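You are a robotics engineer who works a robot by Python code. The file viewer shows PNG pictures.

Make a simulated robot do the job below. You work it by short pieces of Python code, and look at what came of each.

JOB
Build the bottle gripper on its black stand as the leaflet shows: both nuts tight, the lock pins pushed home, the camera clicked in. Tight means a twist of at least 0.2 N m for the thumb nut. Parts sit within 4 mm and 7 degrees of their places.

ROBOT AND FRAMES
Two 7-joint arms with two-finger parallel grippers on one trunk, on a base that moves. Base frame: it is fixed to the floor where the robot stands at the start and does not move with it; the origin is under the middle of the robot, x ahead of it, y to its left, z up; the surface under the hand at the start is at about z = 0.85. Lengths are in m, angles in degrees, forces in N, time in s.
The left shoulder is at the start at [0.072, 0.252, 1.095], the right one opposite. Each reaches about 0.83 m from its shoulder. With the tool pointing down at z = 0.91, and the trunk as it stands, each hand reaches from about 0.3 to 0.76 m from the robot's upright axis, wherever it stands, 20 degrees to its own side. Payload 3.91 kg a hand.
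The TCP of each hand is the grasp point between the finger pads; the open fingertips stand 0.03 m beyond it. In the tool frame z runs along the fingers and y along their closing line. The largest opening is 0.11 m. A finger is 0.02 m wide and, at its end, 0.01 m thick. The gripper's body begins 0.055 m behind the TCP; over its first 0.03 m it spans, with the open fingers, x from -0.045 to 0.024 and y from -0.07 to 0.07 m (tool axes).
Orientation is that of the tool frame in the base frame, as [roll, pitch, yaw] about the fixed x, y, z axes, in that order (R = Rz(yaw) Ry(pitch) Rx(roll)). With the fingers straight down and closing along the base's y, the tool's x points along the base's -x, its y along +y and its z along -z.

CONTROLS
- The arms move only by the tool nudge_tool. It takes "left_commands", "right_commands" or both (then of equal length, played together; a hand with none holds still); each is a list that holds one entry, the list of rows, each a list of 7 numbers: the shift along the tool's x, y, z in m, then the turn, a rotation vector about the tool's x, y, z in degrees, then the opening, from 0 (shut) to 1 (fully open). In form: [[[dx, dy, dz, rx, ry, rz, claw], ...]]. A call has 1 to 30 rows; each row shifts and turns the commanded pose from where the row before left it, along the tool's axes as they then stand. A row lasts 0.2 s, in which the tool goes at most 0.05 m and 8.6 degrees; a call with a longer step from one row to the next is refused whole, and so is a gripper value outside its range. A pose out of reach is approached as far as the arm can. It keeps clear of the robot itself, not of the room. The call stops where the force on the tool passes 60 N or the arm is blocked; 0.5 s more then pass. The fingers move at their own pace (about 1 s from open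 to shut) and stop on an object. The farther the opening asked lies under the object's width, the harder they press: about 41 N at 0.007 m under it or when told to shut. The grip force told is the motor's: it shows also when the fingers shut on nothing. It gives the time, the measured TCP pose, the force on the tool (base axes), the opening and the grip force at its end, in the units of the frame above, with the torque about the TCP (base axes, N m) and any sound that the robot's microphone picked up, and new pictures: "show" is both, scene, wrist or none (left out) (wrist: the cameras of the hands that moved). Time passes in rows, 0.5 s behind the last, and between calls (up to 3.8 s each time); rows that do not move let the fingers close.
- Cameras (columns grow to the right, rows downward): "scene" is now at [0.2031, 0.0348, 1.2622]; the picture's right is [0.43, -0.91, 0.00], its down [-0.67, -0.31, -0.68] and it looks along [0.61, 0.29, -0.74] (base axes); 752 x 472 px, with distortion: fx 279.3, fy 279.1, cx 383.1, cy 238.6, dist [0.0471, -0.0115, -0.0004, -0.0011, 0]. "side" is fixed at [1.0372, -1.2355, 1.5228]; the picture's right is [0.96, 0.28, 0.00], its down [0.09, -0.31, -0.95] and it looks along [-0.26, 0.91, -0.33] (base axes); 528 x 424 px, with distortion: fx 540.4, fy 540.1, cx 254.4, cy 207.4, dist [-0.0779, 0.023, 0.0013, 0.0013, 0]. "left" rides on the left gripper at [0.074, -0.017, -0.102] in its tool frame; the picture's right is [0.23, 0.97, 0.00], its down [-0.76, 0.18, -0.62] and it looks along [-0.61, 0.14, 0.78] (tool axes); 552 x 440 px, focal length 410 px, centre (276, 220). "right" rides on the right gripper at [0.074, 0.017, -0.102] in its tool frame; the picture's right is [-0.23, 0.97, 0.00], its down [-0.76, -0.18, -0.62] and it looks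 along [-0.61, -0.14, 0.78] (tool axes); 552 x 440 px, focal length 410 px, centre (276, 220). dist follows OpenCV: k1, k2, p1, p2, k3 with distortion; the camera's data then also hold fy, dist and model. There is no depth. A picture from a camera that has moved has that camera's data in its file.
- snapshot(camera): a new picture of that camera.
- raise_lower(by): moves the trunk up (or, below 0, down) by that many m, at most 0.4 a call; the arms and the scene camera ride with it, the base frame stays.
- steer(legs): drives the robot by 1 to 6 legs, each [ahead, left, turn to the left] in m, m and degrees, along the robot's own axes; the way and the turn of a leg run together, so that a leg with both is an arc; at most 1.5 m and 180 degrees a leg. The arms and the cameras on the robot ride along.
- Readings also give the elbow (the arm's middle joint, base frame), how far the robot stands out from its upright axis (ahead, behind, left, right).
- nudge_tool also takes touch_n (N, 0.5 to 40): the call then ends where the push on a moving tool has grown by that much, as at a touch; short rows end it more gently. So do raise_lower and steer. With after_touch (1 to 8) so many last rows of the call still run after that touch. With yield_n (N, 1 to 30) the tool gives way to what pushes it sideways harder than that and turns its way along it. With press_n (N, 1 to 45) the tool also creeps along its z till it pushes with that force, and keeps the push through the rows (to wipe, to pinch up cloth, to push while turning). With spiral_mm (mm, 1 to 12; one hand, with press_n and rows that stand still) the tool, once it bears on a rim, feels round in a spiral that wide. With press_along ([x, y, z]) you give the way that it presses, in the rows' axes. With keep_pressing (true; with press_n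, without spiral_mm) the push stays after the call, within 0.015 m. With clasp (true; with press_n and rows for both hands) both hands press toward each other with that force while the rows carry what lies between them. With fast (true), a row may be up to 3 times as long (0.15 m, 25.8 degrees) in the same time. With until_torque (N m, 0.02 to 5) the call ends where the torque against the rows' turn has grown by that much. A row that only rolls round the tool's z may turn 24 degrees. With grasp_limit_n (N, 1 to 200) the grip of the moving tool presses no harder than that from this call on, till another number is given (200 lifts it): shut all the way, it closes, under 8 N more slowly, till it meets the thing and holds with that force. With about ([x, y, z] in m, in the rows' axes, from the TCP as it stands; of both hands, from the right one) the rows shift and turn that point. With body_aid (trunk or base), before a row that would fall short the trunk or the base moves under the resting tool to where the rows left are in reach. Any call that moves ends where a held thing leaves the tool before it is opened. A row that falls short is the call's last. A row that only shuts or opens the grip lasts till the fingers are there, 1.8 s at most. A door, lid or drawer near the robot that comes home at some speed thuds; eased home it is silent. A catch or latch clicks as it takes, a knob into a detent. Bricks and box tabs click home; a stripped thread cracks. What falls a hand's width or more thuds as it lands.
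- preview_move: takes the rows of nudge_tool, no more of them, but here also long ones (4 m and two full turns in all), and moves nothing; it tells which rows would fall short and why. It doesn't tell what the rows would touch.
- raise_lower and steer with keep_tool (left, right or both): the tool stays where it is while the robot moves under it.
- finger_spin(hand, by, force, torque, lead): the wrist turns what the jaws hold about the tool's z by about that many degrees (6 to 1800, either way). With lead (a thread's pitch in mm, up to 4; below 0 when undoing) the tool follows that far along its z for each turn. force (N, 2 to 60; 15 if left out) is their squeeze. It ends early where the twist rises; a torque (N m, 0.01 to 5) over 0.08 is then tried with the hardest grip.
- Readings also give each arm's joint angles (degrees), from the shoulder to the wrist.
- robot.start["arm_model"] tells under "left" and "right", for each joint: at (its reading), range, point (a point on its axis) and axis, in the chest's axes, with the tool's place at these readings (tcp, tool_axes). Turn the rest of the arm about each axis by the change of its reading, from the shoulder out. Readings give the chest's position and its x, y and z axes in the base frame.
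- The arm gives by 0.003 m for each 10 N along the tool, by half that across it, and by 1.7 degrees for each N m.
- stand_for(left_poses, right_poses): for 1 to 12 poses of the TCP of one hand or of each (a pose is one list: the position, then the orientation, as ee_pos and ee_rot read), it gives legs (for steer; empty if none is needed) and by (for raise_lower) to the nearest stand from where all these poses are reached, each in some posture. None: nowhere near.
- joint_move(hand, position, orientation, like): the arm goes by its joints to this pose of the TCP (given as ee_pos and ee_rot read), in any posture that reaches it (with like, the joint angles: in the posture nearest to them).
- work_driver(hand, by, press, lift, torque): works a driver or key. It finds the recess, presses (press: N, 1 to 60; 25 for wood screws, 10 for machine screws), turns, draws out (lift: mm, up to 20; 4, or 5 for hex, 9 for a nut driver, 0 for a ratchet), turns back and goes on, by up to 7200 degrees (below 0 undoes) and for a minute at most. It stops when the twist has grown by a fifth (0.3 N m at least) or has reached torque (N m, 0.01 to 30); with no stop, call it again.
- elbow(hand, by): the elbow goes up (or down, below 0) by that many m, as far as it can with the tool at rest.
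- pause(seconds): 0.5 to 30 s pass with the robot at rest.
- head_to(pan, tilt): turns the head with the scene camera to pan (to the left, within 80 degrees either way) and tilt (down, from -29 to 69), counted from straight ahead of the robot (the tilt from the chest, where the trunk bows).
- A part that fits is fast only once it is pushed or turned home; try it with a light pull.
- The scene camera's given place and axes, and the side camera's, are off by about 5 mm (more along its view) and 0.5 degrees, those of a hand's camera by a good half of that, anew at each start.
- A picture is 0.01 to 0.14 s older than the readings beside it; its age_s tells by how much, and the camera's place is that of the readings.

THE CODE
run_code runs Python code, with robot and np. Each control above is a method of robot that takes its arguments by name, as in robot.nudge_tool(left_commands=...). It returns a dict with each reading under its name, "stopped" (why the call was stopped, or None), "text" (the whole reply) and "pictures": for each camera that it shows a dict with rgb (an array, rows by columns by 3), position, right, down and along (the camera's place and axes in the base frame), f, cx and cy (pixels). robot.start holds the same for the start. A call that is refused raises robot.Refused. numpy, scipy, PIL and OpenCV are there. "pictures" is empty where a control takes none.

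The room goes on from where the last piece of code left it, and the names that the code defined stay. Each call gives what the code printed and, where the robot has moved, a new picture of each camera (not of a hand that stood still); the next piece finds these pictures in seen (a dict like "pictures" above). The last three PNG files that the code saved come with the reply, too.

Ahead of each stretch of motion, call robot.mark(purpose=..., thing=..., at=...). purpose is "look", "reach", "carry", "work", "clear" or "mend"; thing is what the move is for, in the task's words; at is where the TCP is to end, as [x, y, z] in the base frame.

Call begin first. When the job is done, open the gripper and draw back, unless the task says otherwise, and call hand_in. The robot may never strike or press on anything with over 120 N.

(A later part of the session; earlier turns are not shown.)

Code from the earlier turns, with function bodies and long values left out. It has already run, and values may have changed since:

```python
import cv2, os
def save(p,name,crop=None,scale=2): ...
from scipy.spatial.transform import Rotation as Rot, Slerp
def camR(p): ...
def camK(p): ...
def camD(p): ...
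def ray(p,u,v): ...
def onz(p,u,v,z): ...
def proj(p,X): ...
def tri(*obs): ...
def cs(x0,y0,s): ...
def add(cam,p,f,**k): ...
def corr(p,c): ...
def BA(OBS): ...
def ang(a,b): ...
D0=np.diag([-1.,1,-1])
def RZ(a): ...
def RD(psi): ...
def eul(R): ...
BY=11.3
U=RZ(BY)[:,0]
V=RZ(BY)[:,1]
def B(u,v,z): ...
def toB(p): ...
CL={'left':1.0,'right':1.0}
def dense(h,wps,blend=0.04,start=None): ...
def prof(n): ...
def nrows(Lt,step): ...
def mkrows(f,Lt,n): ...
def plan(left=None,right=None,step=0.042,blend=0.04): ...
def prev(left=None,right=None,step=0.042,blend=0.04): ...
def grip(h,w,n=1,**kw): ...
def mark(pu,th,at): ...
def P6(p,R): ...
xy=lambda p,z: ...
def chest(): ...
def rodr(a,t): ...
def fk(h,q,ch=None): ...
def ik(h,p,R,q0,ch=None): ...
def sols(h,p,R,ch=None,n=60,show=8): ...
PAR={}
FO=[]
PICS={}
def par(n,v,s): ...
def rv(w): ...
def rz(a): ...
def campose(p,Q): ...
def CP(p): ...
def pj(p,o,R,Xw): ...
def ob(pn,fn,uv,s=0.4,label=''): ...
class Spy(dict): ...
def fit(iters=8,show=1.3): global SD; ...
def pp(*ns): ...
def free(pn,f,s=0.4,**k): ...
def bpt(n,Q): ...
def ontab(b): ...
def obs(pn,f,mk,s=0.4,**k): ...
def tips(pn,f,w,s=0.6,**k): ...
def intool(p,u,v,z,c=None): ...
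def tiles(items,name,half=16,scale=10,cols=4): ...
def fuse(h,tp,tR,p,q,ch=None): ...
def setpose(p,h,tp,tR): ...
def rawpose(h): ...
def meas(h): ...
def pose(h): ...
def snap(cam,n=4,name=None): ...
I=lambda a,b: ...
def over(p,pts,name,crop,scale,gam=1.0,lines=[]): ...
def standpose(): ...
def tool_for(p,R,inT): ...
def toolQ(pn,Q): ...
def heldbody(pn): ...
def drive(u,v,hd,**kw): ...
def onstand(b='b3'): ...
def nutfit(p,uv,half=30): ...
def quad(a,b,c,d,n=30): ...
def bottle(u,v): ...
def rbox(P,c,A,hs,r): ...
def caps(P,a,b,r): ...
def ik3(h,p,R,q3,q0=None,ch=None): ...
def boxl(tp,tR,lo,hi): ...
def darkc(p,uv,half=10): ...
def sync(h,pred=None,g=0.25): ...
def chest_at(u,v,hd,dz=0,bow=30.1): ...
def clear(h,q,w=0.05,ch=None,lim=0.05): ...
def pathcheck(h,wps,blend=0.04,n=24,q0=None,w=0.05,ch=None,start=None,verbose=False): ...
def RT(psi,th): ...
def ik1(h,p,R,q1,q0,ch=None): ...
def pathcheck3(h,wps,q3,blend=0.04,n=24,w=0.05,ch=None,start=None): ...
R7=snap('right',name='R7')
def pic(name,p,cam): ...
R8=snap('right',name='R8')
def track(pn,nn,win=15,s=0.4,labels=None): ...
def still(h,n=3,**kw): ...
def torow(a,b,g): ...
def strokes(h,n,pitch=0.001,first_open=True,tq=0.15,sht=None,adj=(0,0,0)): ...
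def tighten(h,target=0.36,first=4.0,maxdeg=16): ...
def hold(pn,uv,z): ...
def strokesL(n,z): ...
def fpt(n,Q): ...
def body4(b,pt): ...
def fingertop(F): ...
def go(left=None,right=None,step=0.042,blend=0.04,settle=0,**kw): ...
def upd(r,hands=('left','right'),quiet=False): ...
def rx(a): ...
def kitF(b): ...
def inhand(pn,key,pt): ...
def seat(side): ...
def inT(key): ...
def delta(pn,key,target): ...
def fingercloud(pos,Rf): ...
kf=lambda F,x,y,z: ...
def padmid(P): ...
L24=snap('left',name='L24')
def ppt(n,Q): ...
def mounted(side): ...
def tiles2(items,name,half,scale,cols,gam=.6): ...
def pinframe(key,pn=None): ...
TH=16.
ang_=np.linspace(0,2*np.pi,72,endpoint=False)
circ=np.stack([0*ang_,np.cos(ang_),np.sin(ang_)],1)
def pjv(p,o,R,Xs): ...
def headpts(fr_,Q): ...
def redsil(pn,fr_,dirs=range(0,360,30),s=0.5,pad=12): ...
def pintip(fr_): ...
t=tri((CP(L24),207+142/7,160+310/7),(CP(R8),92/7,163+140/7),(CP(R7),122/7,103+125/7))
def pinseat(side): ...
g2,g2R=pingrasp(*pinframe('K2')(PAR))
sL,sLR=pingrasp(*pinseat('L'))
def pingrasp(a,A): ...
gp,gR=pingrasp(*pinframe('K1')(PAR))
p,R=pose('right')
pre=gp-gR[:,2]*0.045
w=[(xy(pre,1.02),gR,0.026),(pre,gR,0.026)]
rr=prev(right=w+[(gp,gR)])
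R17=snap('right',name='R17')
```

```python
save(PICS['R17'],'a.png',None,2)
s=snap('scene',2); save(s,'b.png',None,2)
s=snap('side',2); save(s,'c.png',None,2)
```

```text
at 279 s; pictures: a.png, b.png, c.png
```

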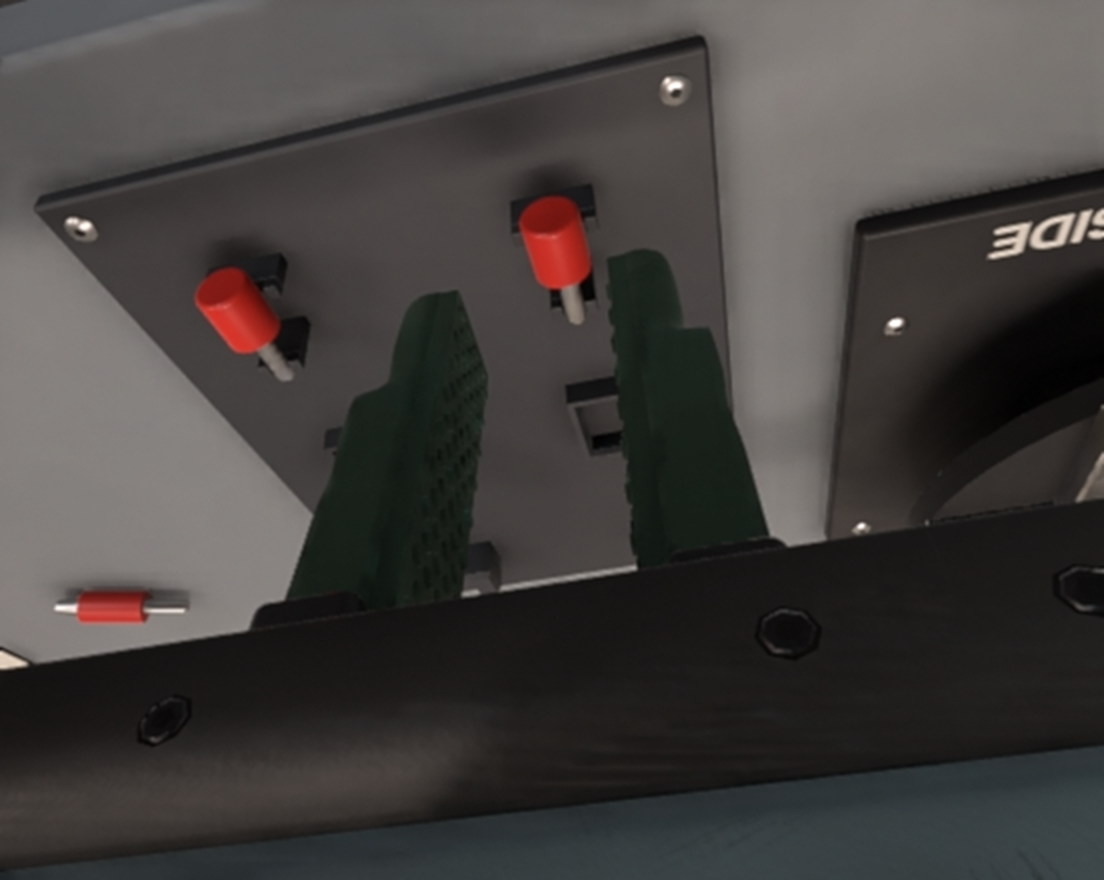

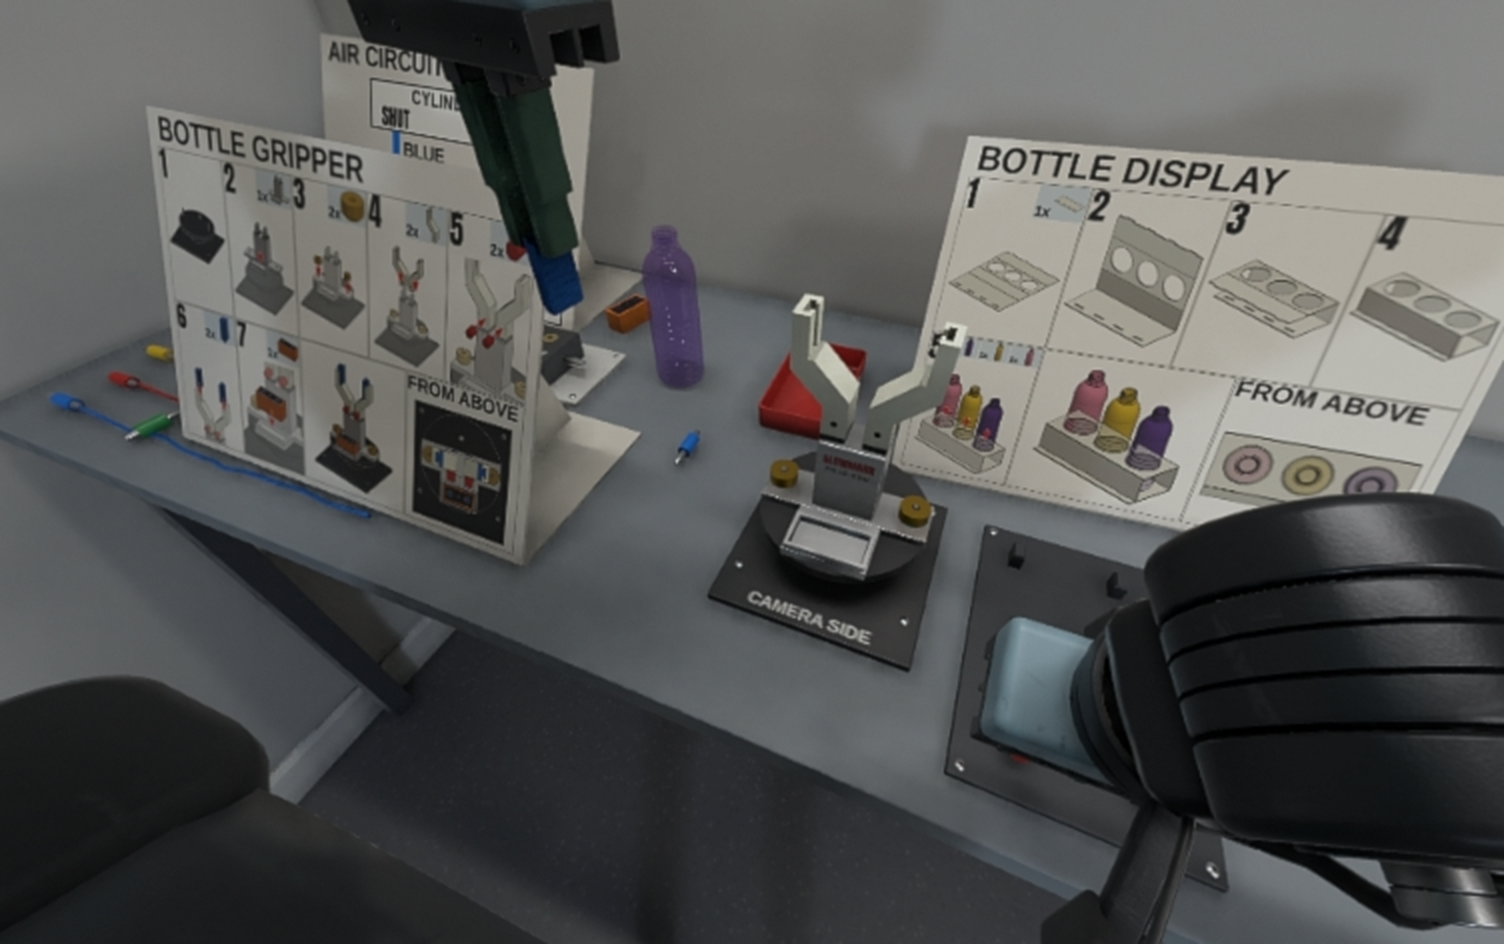

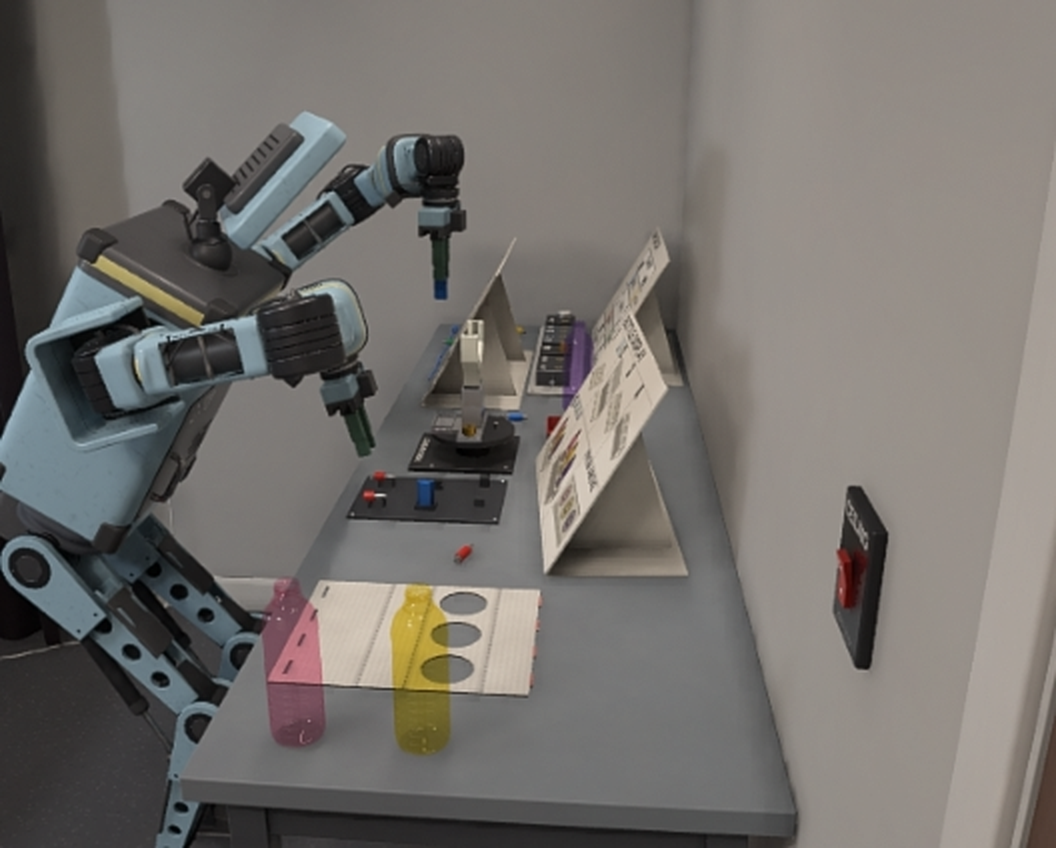

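```python
f=cs(200,40,7)
redsil('R17',pinframe('K1')); redsil('R17',pinframe('K2'))
ob('R17',pintip(pinframe('K1')),f(618,845),0.8,'K1tip'); free('R17',f,0.4,kFL=(962,42))
fit(6); pp('KM','K1','K2','NR17')
p=PICS['R17']; c=CP(p); tp,tR=toolQ('R17',PAR)
for uv in [(229,145.5),(243.5,189),(238,250),(232,298),(220,160),(205,230),(199,300)]:
    o,d=ray(c,*uv); o=tR.T@(o-tp); d=tR.T@d; print(uv,((o+d*(-0.01275-o[1])/d[1])*1000).round(1))
a,A=pinframe('K1')(PAR); hp=headpts(pinframe('K1'),PAR); n=len(circ)
over(p,[a,pintip(pinframe('K1'))(PAR)],'a.png',(180,70,350,230),6,0.7,lines=[hp[:n],hp[n:]])
g2,gR2=pingrasp(a,A); print(tR.T@(g2-tp), np.degrees(Rot.from_matrix(gR2@tR.T).as_rotvec()))
```

```text
rms 0.77 bad: [('S0', 'tR', [-0.1, -1.7]), ('L4', 'jRFR', [-0.8, -1.0]), ('L5', 'jRFR', [-1.1, -1.0]), ('R10', 'tRBL', [0.8, -1.2]), ('L0', 'pFI', [-1.3, -0.2]), (None, 'silR8', [1.0307, 0.9499, 0.962, 0.1073, 0.5617, 0.8333, 0.218, 0.558, 1.3117, 1.0413, 0.7608, 0.7806])]
  KM [0.0065 0.0154 0.0183] +- [0.0001 0.0003 0.0003]
  K1 [ 0.4132  0.2357  0.873  11.4161 -0.6231] +- [0.0003 0.0002 0.0007 0.5332 0.6607]
  K2 [ 0.4288  0.1573  0.8731 12.0098  0.2191] +- [0.0003 0.0003 0.0007 0.9648 0.8064]
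  NR17 [ 0.0002 -0.0002 -0.0003 -0.0003 -0.      0.0004] +- [0.0004 0.0002 0.0004 0.0013 0.0013 0.0013]
(229, 145.5) [ 11.5 -12.7  24.4]
(243.5, 189) [ -7.  -12.7  24. ]
(238, 250) [ -8.5 -12.7  -8.2]
(232, 298) [ -8.2 -12.7 -28.3]
(220, 160) [ 15.5 -12.7   7.5]
(205, 230) [ 15.3 -12.7 -26.2]
(199, 300) [ 11.2 -12.7 -45.2]
[0.0001 0.0008 0.0454] [ 0.1218 -0.5182 -0.1643]
at 279 s; pictures: a.png
```

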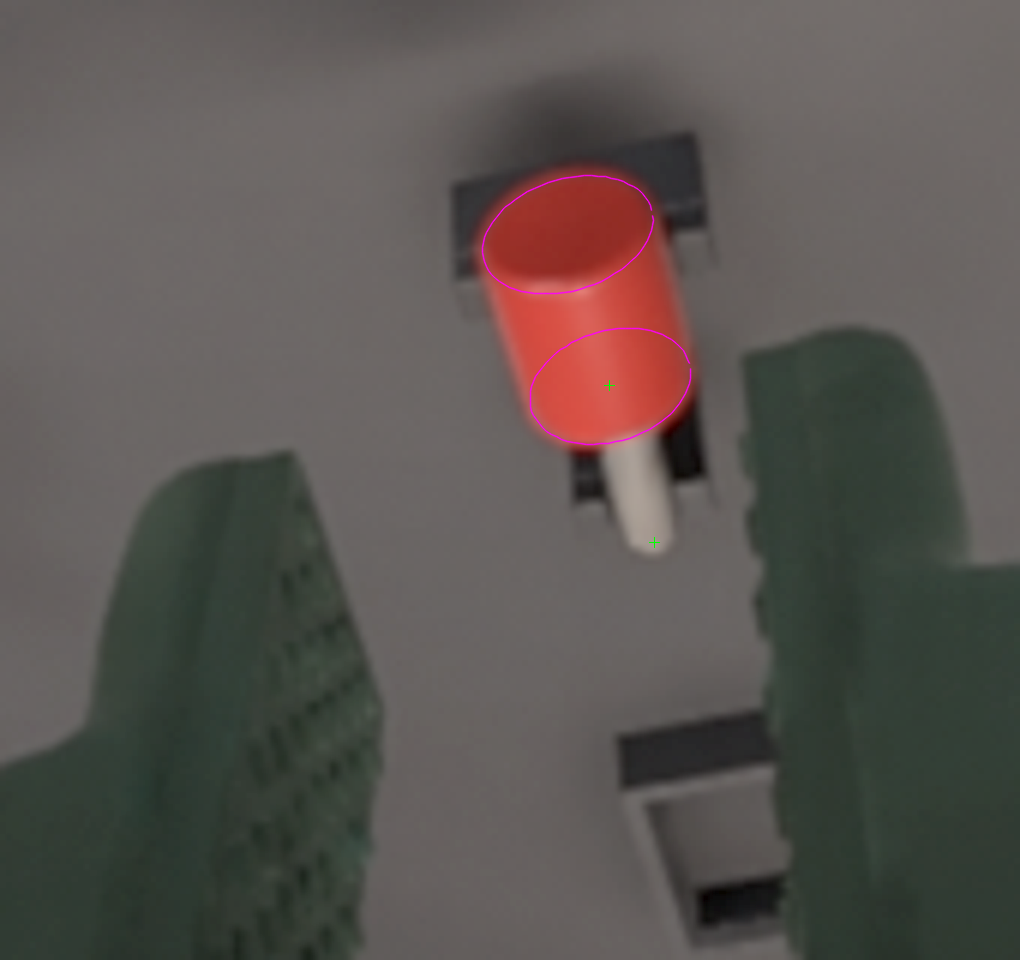

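```python
p0,R0=pose('right'); tgt=p0+(g2-tp)+R0[:,2]*0.0005
mark('reach','lock pin (left finger)',tgt)
r=go(right=[(tgt,gR,0.0255)],step=0.012,touch_n=6)
r=grip('right',0.0)
p=snap('right',4,name='R18'); save(p,'a.png',(180,60,380,260),5)
```

```text
t 281.2 stopped: None
  right [0.3937, 0.2321, 0.8972] F [0.0, 0.2, -0.4] M [-0.03, -0.01, -0.04] w 0.0255 0.0 q [132, 24, -104, 130, -103, 81, -73]
     est right [0.3925 0.2322 0.8976] B [0.4304 0.1508 0.8976] [ -0.   -16.28  11.54] ('meas-pred mm', array([ 1.8, -0.1, -0.7]))
t 281.8 stopped: None
   right_mean force : [-0.03, -0.24, 0.64]
  right [0.3937, 0.232, 0.8973] F [-0.3, -0.6, 0.3] M [0.0, 0.01, -0.01] w 0.0123 41.3 q [132, 24, -104, 130, -103, 81, -73]
at 282 s; pictures: scene, right, side, a.png
```

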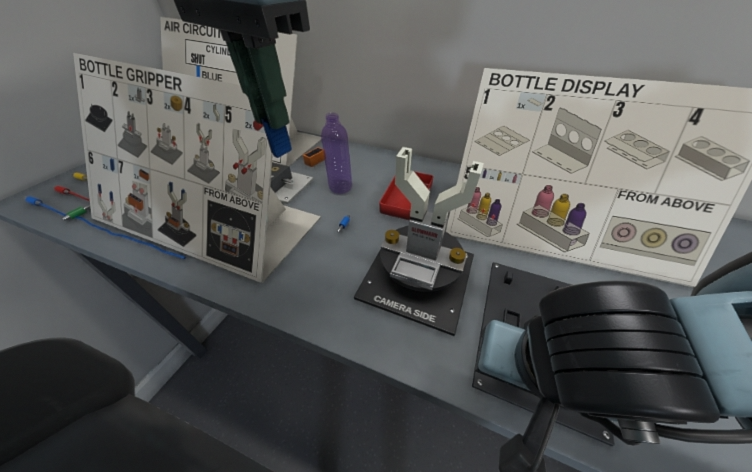

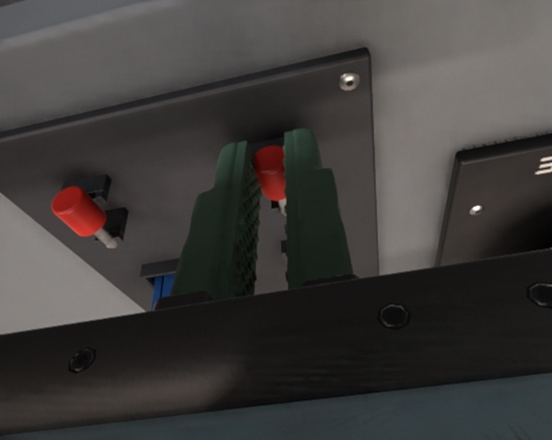

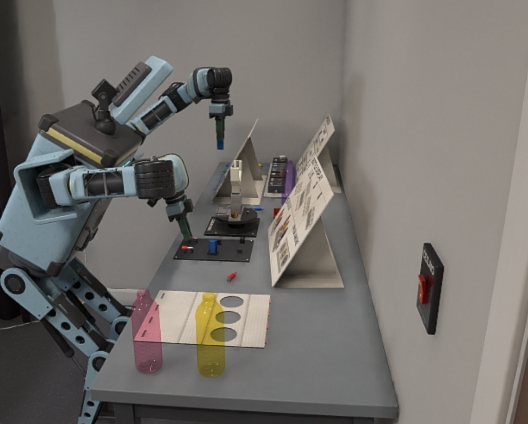

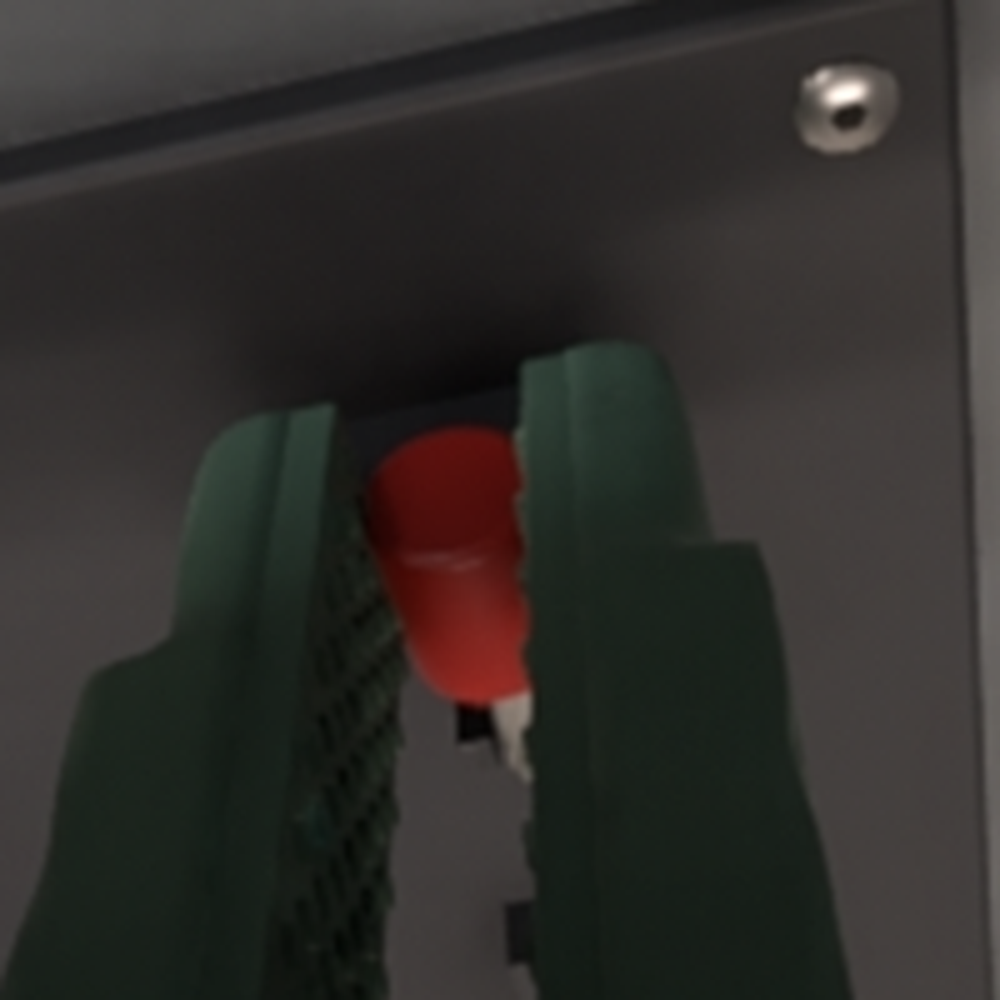

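```python
f=cs(180,60,5); free('R18',f,0.4,kFL=(847,116)); redsil('R18',pinframe('K2'))
tp,tR=toolQ('R18',PAR); a,A=pinframe('K1')(PAR); h=tR.T@(a-tp); print(h)
par('HK1',[h[0],0,h[2],0,0],np.array([.002,.0002,.002,0.3,1.0]))
redsil('R18',pinframe('HK1','R18'),dirs=range(90,271,30))
ob(None,lambda Q:(pinframe('HK1','R18')(Q)[0]-Q['K1'][:3]),[0],0.0006,'same')
fit(6); pp('KM','HK1','NR18')
def pinT(key):
    k=PAR[key]; return k[:3].copy(),RT(0,TH).T@rz(k[3])@rodr(np.array([0,1.,0]),np.radians(k[4]))
print(pinT('HK1'))
a,A=pinframe('HK1','R18')(PAR); hp=headpts(pinframe('HK1','R18'),PAR); n=len(circ)
over(PICS['R18'],[a,pintip(pinframe('HK1','R18'))(PAR)],'a.png',(210,100,340,230),7,0.7,lines=[hp[:n],hp[n:]])
sa,sA=pinseat('L'); sL,sLR=tool_for(sa,sA,pinT('HK1')); print(toB(sa),toB(sL),eul(sLR@D0))
p0,R0=pose('right'); pre=sL-sA[:,0]*0.036
wp=[(p0+[0,0,0.05],R0,0),(B(0.455,0.26,1.01),sLR,0),(pre-sA[:,0]*0.03,sLR,0),(pre,sLR,0)]
prev(right=wp)
```

```text
[-0.0119 -0.0002  0.0287]
rms 0.77 bad: [('S0', 'tR', [-0.1, -1.7]), ('L4', 'jRFR', [-0.8, -1.0]), ('L5', 'jRFR', [-1.1, -1.0]), ('R10', 'tRBL', [0.8, -1.2]), ('L0', 'pFI', [-1.3, -0.2]), (None, 'silR8', [1.2384, 1.1003, 1.0511, 0.1155, 0.534, 0.9384, 0.4102, 0.7467, 1.4746, 1.146, 0.8241, 0.9481]), (None, 'silR18', [-0.7269, -0.3687, -0.5143, 1.939, -0.2068, -0.9013, -0.5779])]
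  KM [0.0065 0.0156 0.0182] +- [0.0001 0.0003 0.0003]
  HK1 [-0.0122  0.0001  0.0285 -0.0866 -0.2394] +- [0.0004 0.0002 0.0008 0.2954 0.9827]
  NR18 [-0.0001 -0.     -0.0003 -0.0003  0.      0.0005] +- [0.0003 0.0002 0.0003 0.0012 0.0013 0.0012]
(array([-0.0122,  0.0001,  0.0285]), array([[-0.9624, -0.0015, -0.2716],
       [-0.0015,  1.    ,  0.    ],
       [ 0.2716,  0.0004, -0.9624]]))
[0.5618 0.3257 0.9958] [0.5424 0.3254 1.0199] [  0.0004 -15.7606  11.8042]
preview 9 every row is in reach
at 282 s; pictures: scene, side, a.png
```

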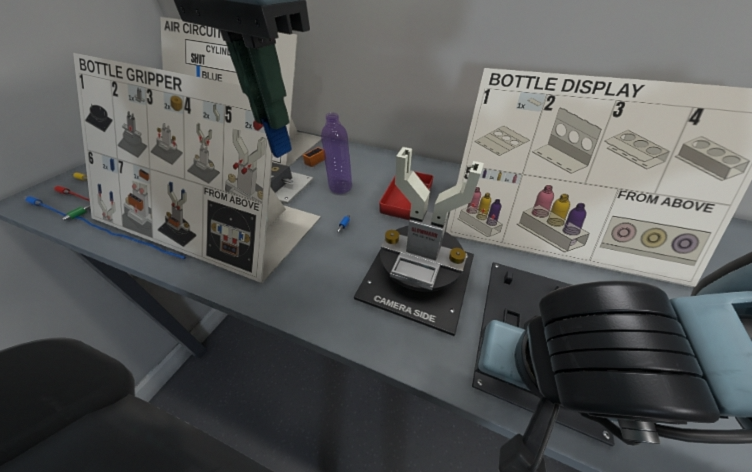

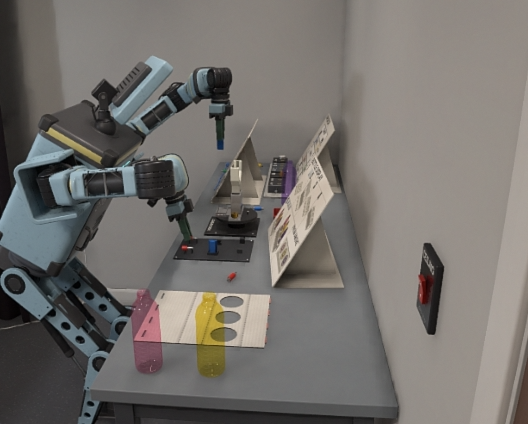

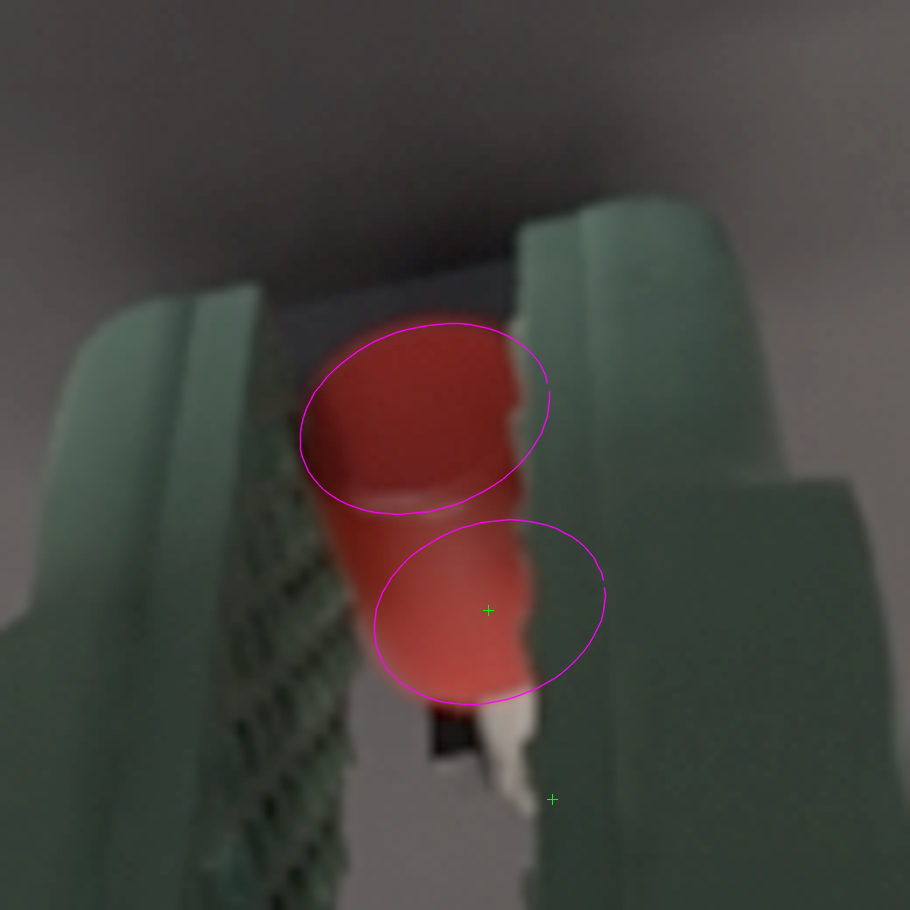

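```python
pre=sL-sA[:,0]*0.028
wp=[(p0+[0,0,0.05],R0,0),(B(0.455,0.26,1.01),sLR,0),(pre-sA[:,0]*0.035,sLR,0),(pre,sLR,0)]
mark('carry','lock pin (left finger)',sL)
r=go(right=wp,step=0.035,settle=1)
p=snap('right',4,name='R19'); save(p,'a.png',None,2)
q=snap('left',4,name='L28'); save(q,'b.png',None,2)
```

```text
t 284.6 stopped: None
  right [0.4438, 0.4182, 1.0183] F [0.0, 0.0, 0.0] M [0.02, 0.0, 0.01] w 0.0123 41.1 q [140, -4, -92, 85, -86, 88, -92]
     est right [0.441  0.4196 1.0198] B [0.5147 0.3251 1.0198] [ -0.01 -15.79  11.83] ('meas-pred mm', array([ 3.2, -0.9, -0.9]))
at 285 s; pictures: scene, right, side, a.png, b.png
```

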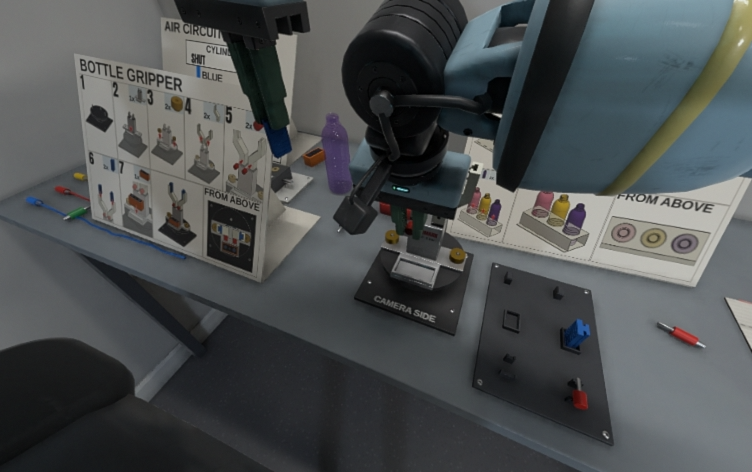

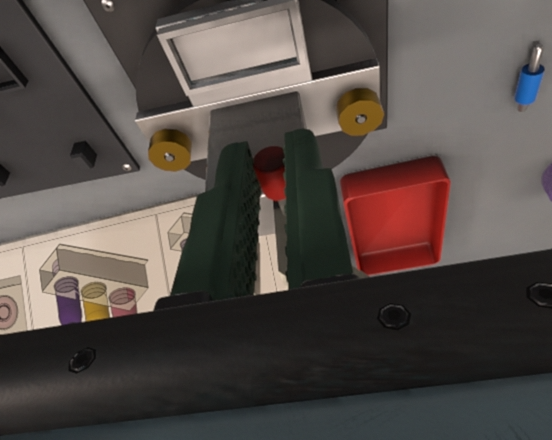

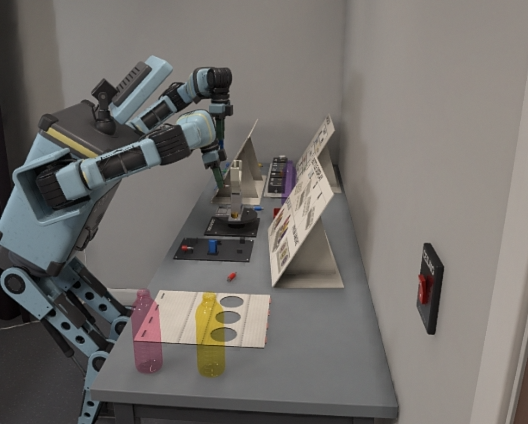

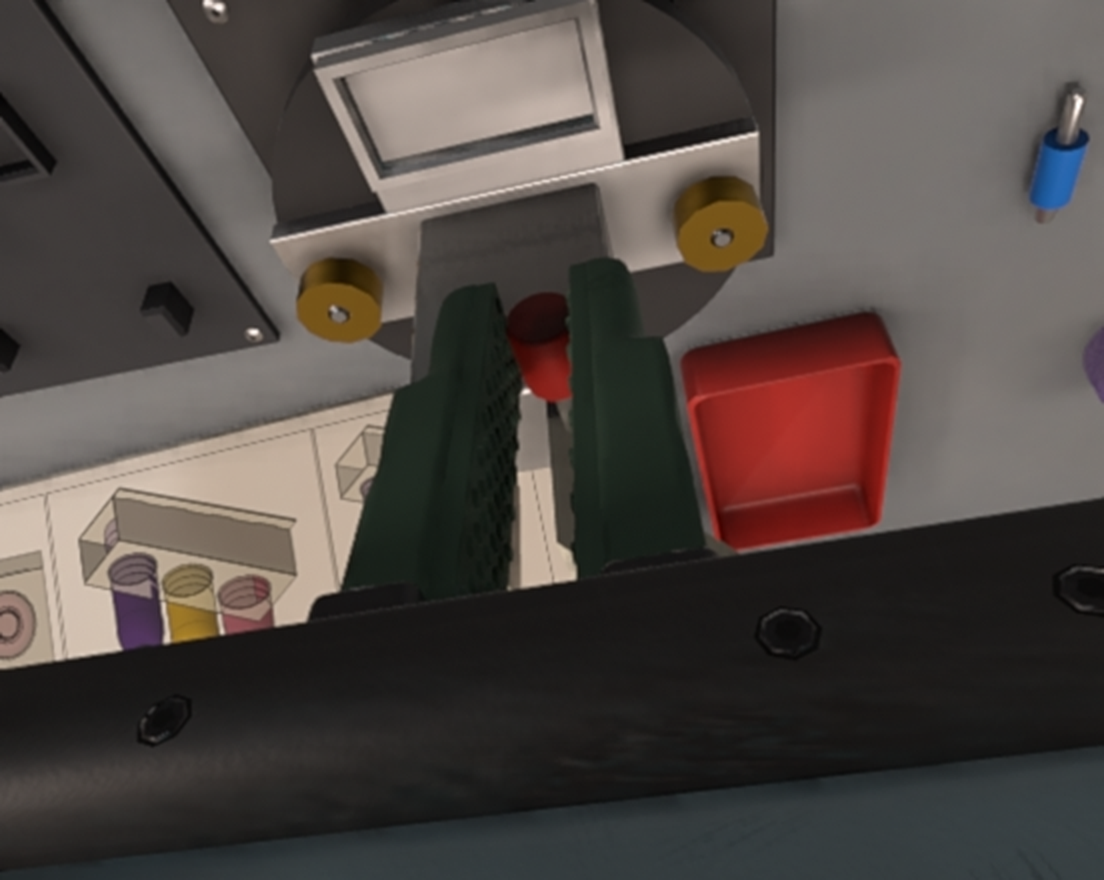

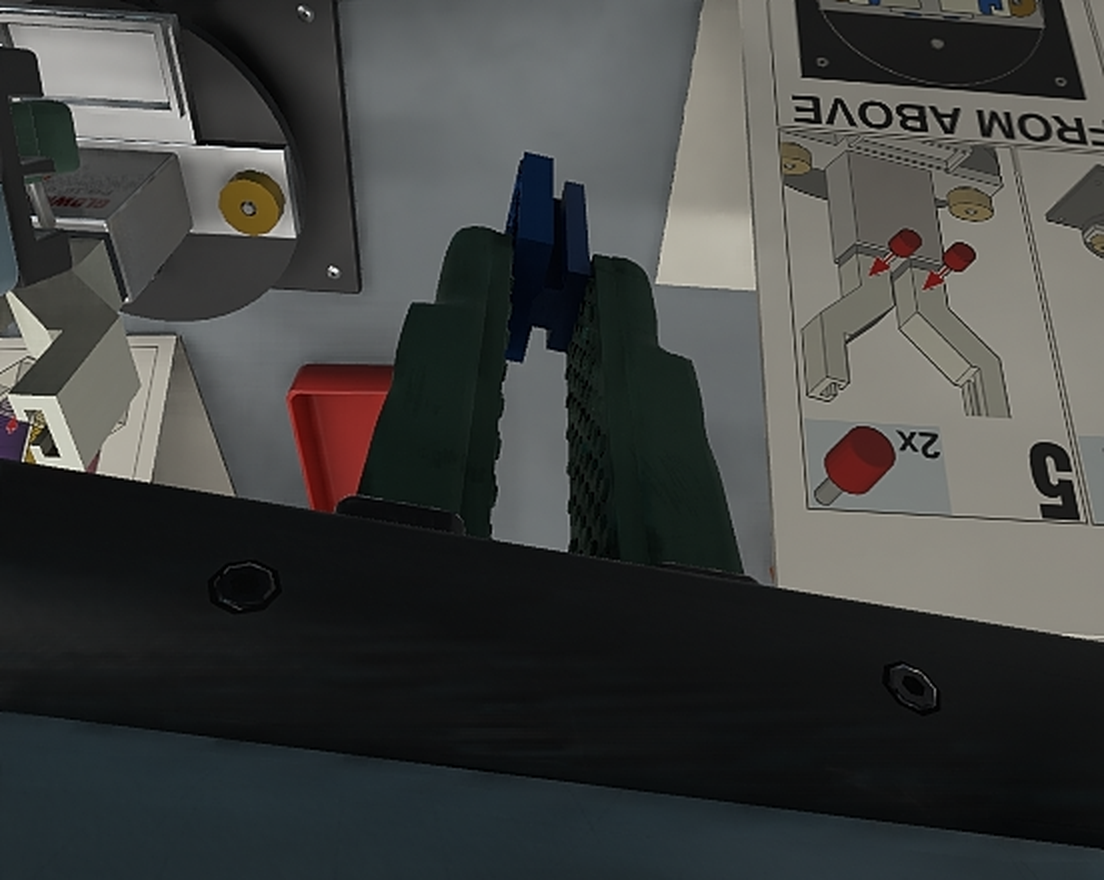

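```python
print(sorted({o[4] for o in FO if o[0] in('R16','R15','R14','R13','L22','L21')}))
s=snap('scene',8,name='S20')
over(s,[],'a.png',(380,190,470,270),11,0.6)
over(PICS['R19'],[],'b.png',(90,0,400,260),4.2,0.8)
over(PICS['L28'],[],'c.png',(0,0,200,250),5,0.7)
```

```text
['bFI', 'bFO', 'fBR', 'fFL', 'fFR', 'hB', 'hF', 'jLBL', 'jLBR', 'jRBL', 'jRBR', 'jRFL', 'oR', 'rB', 'rF', 'sBI', 'sBO', 'sBR', 'sFI', 'sFL', 'sFO', 'sFR', 'stLt', 'stRt', 'tBI', 'tBO', 'tFI', 'tFO', 'tRBL', 'tRBR', 'tRFL', 'tRFR']
at 285 s; pictures: a.png, b.png, c.png
```

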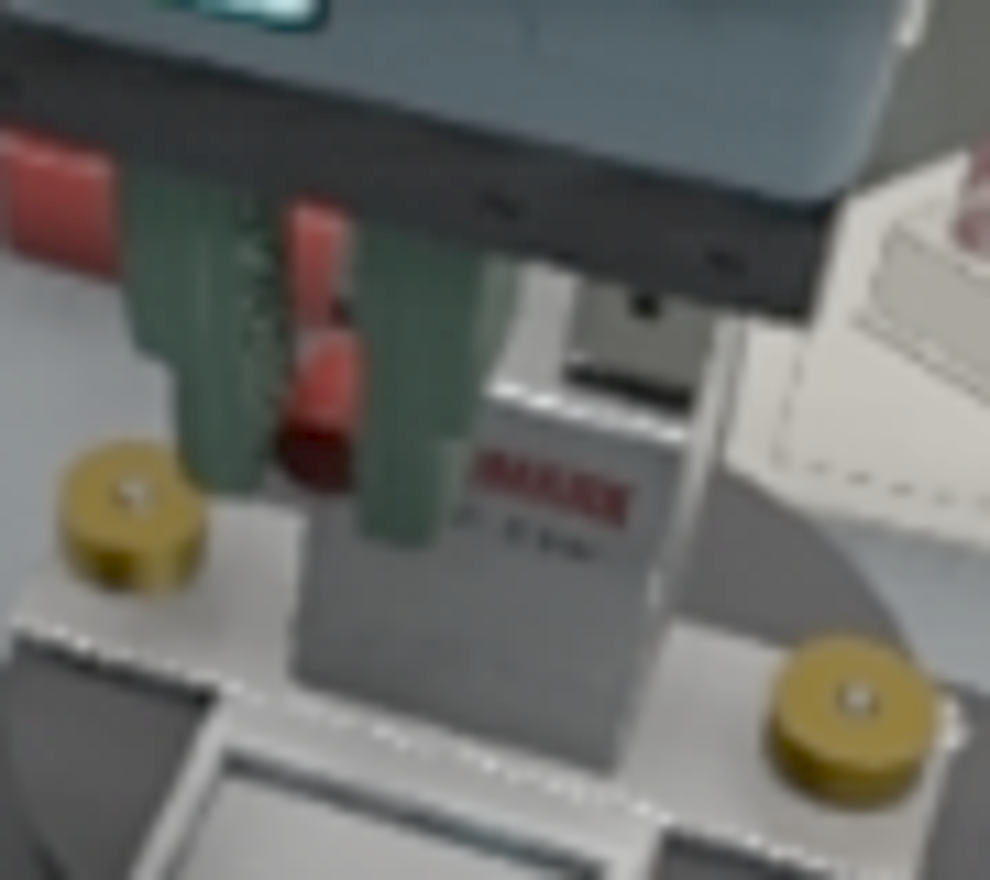

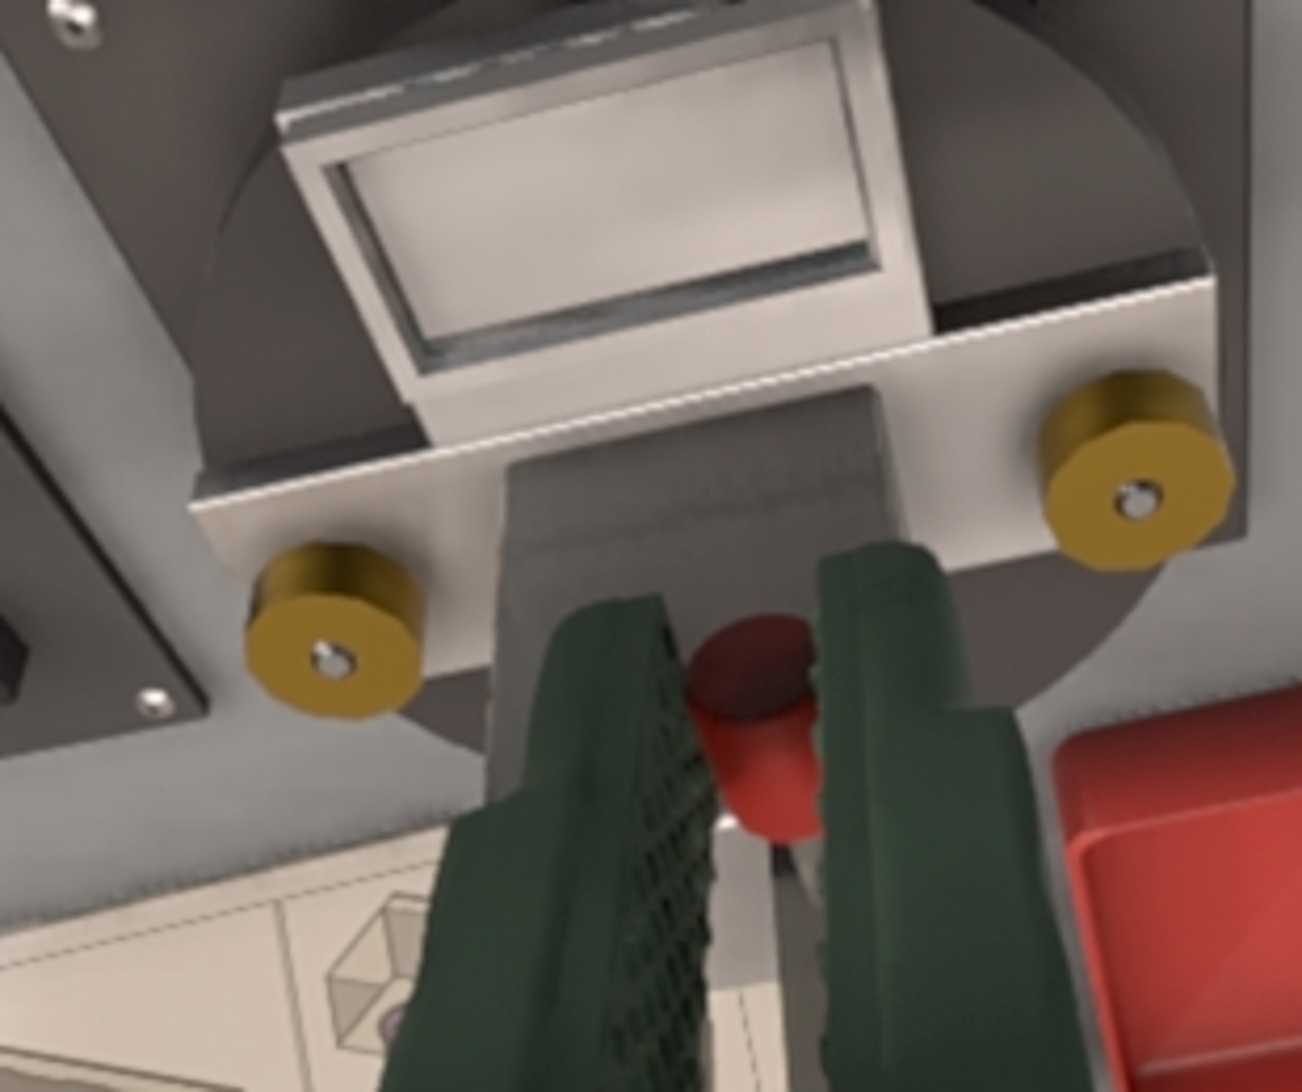

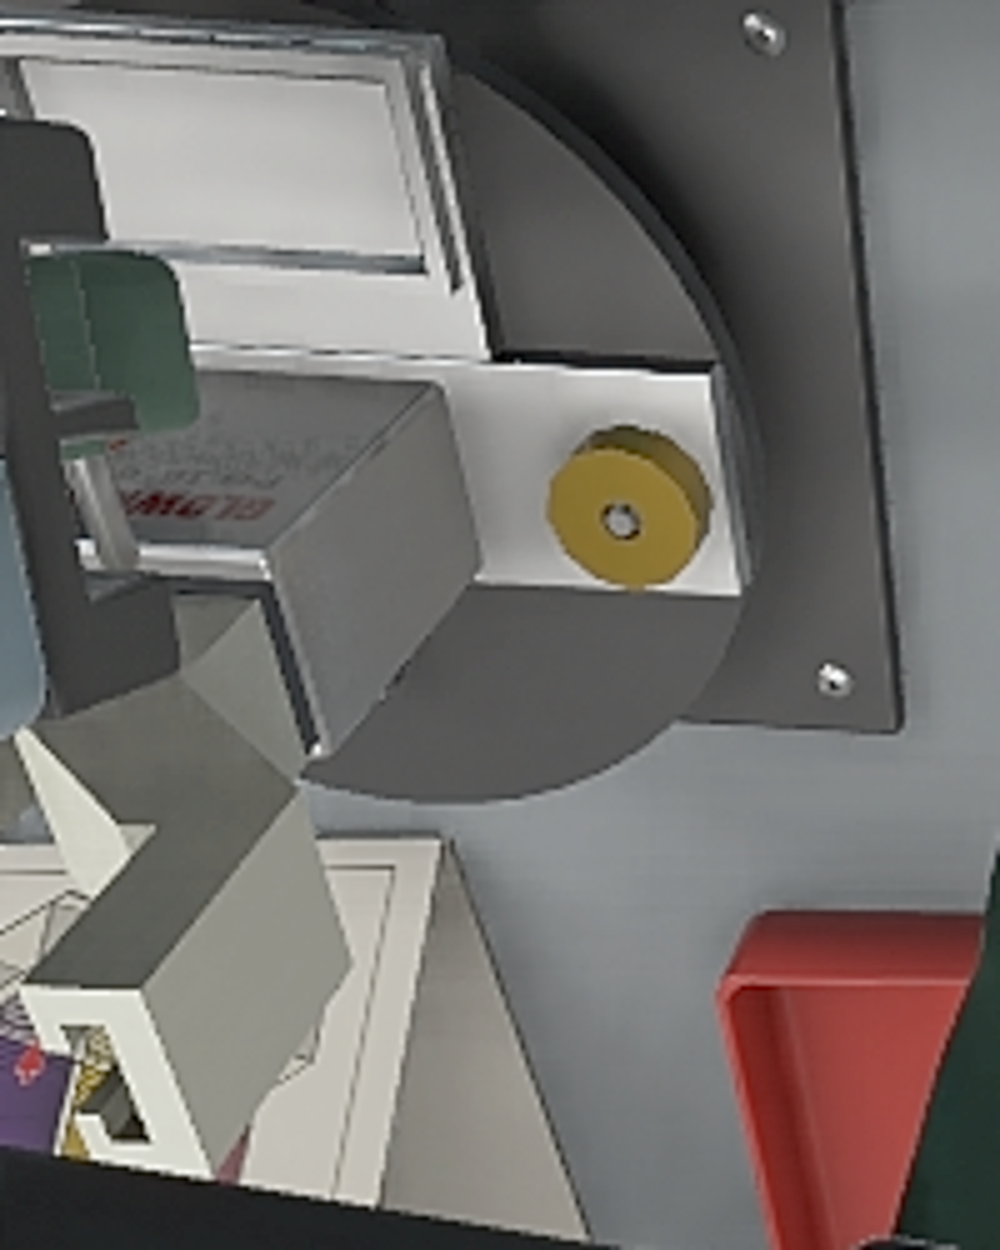

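```python
mk=onstand('b4'); mL=mounted('L'); mR=mounted('R')
names=['fFL','fFR','fBL','fBR']; 
def show(pn,f,d):
    x0,y0=f(0,0); s=1/(f(1,0)[0]-x0); p=PICS[pn]
    print(pn,{n:tuple(((pj(p,*campose(p,PAR),P)-[x0,y0])*s).round().astype(int).tolist()) for n,P in d.items()})
d={n:mk(n)(PAR) for n in names}; d.update({n:PAR[n] for n in ['stLt','stRt','sFL','sFR','sBL','sBR','kBL'] if n in PAR}); d['tip']=pintip(pinframe('HK1','R19'))(PAR)
d.update({'L'+n:mL(n)(PAR) for n in ['hB','tBO','tBI','tFO','sBO','sBI','sFO','sFI','bBO','bBI']}); d['RhF']=mR('hF')(PAR)
show('R19',cs(90,0,4.2),d); show('L28',cs(0,0,5),d); show('S20',cs(380,190,11),d)
hp=headpts(pinframe('HK1','R19'),PAR); n=len(circ)
over(PICS['S20'],list(d.values()),'a.png',(380,190,470,270),11,0.6,lines=[hp[:n],hp[n:]])
over(PICS['L28'],list(d.values()),'b.png',(0,80,90,240),8,0.7)
```

```text
R19 {'fFL': (1215, 275), 'fFR': (186, 504), 'fBL': (1219, 511), 'fBR': (310, 696), 'stLt': (1138, 497), 'stRt': (329, 660), 'sFL': (1153, -267), 'sFR': (69, 12), 'sBL': (1178, 506), 'sBR': (418, 653), 'kBL': (150, 701), 'tip': (835, 900), 'LhB': (863, 941), 'LtBO': (1438, 1757), 'LtBI': (1261, 1776), 'LtFO': (1410, 1810), 'LsBO': (1361, 1775), 'LsBI': (1299, 1782), 'LsFO': (1350, 1808), 'LsFI': (1294, 1814), 'LbBO': (941, 843), 'LbBI': (768, 875), 'RhF': (566, 990)}
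L28 {'fFL': (706, 378), 'fFR': (-148, 329), 'fBL': (738, 597), 'fBR': (-57, 554), 'stLt': (619, 522), 'stRt': (-69, 481), 'sFL': (760, 35), 'sFR': (-93, -27), 'sBL': (832, 684), 'sBR': (135, 640), 'kBL': (-135, 621), 'tip': (124, 580), 'LhB': (150, 630), 'LtBO': (141, 993), 'LtBI': (18, 987), 'LtFO': (215, 1178), 'LsBO': (106, 1027), 'LsBI': (61, 1025), 'LsFO': (154, 1144), 'LsFI': (112, 1143), 'LbBO': (254, 599), 'LbBI': (116, 591), 'RhF': (-92, 616)}
S20 {'fFL': (8, 622), 'fFR': (911, 889), 'fBL': (98, 460), 'fBR': (958, 700), 'stLt': (135, 492), 'stRt': (859, 698), 'sFL': (-112, 1013), 'sFR': (796, 1326), 'sBL': (162, 501), 'sBR': (949, 732), 'kBL': (1284, 835), 'tip': (402, 286), 'LhB': (406, 248), 'LtBO': (179, -366), 'LtBI': (283, -345), 'LtFO': (251, -465), 'LsBO': (235, -376), 'LsBI': (272, -369), 'LsFO': (280, -439), 'LsFI': (316, -432), 'LbBO': (332, 293), 'LbBI': (467, 327), 'RhF': (644, 310)}
at 285 s; pictures: a.png, b.png
```

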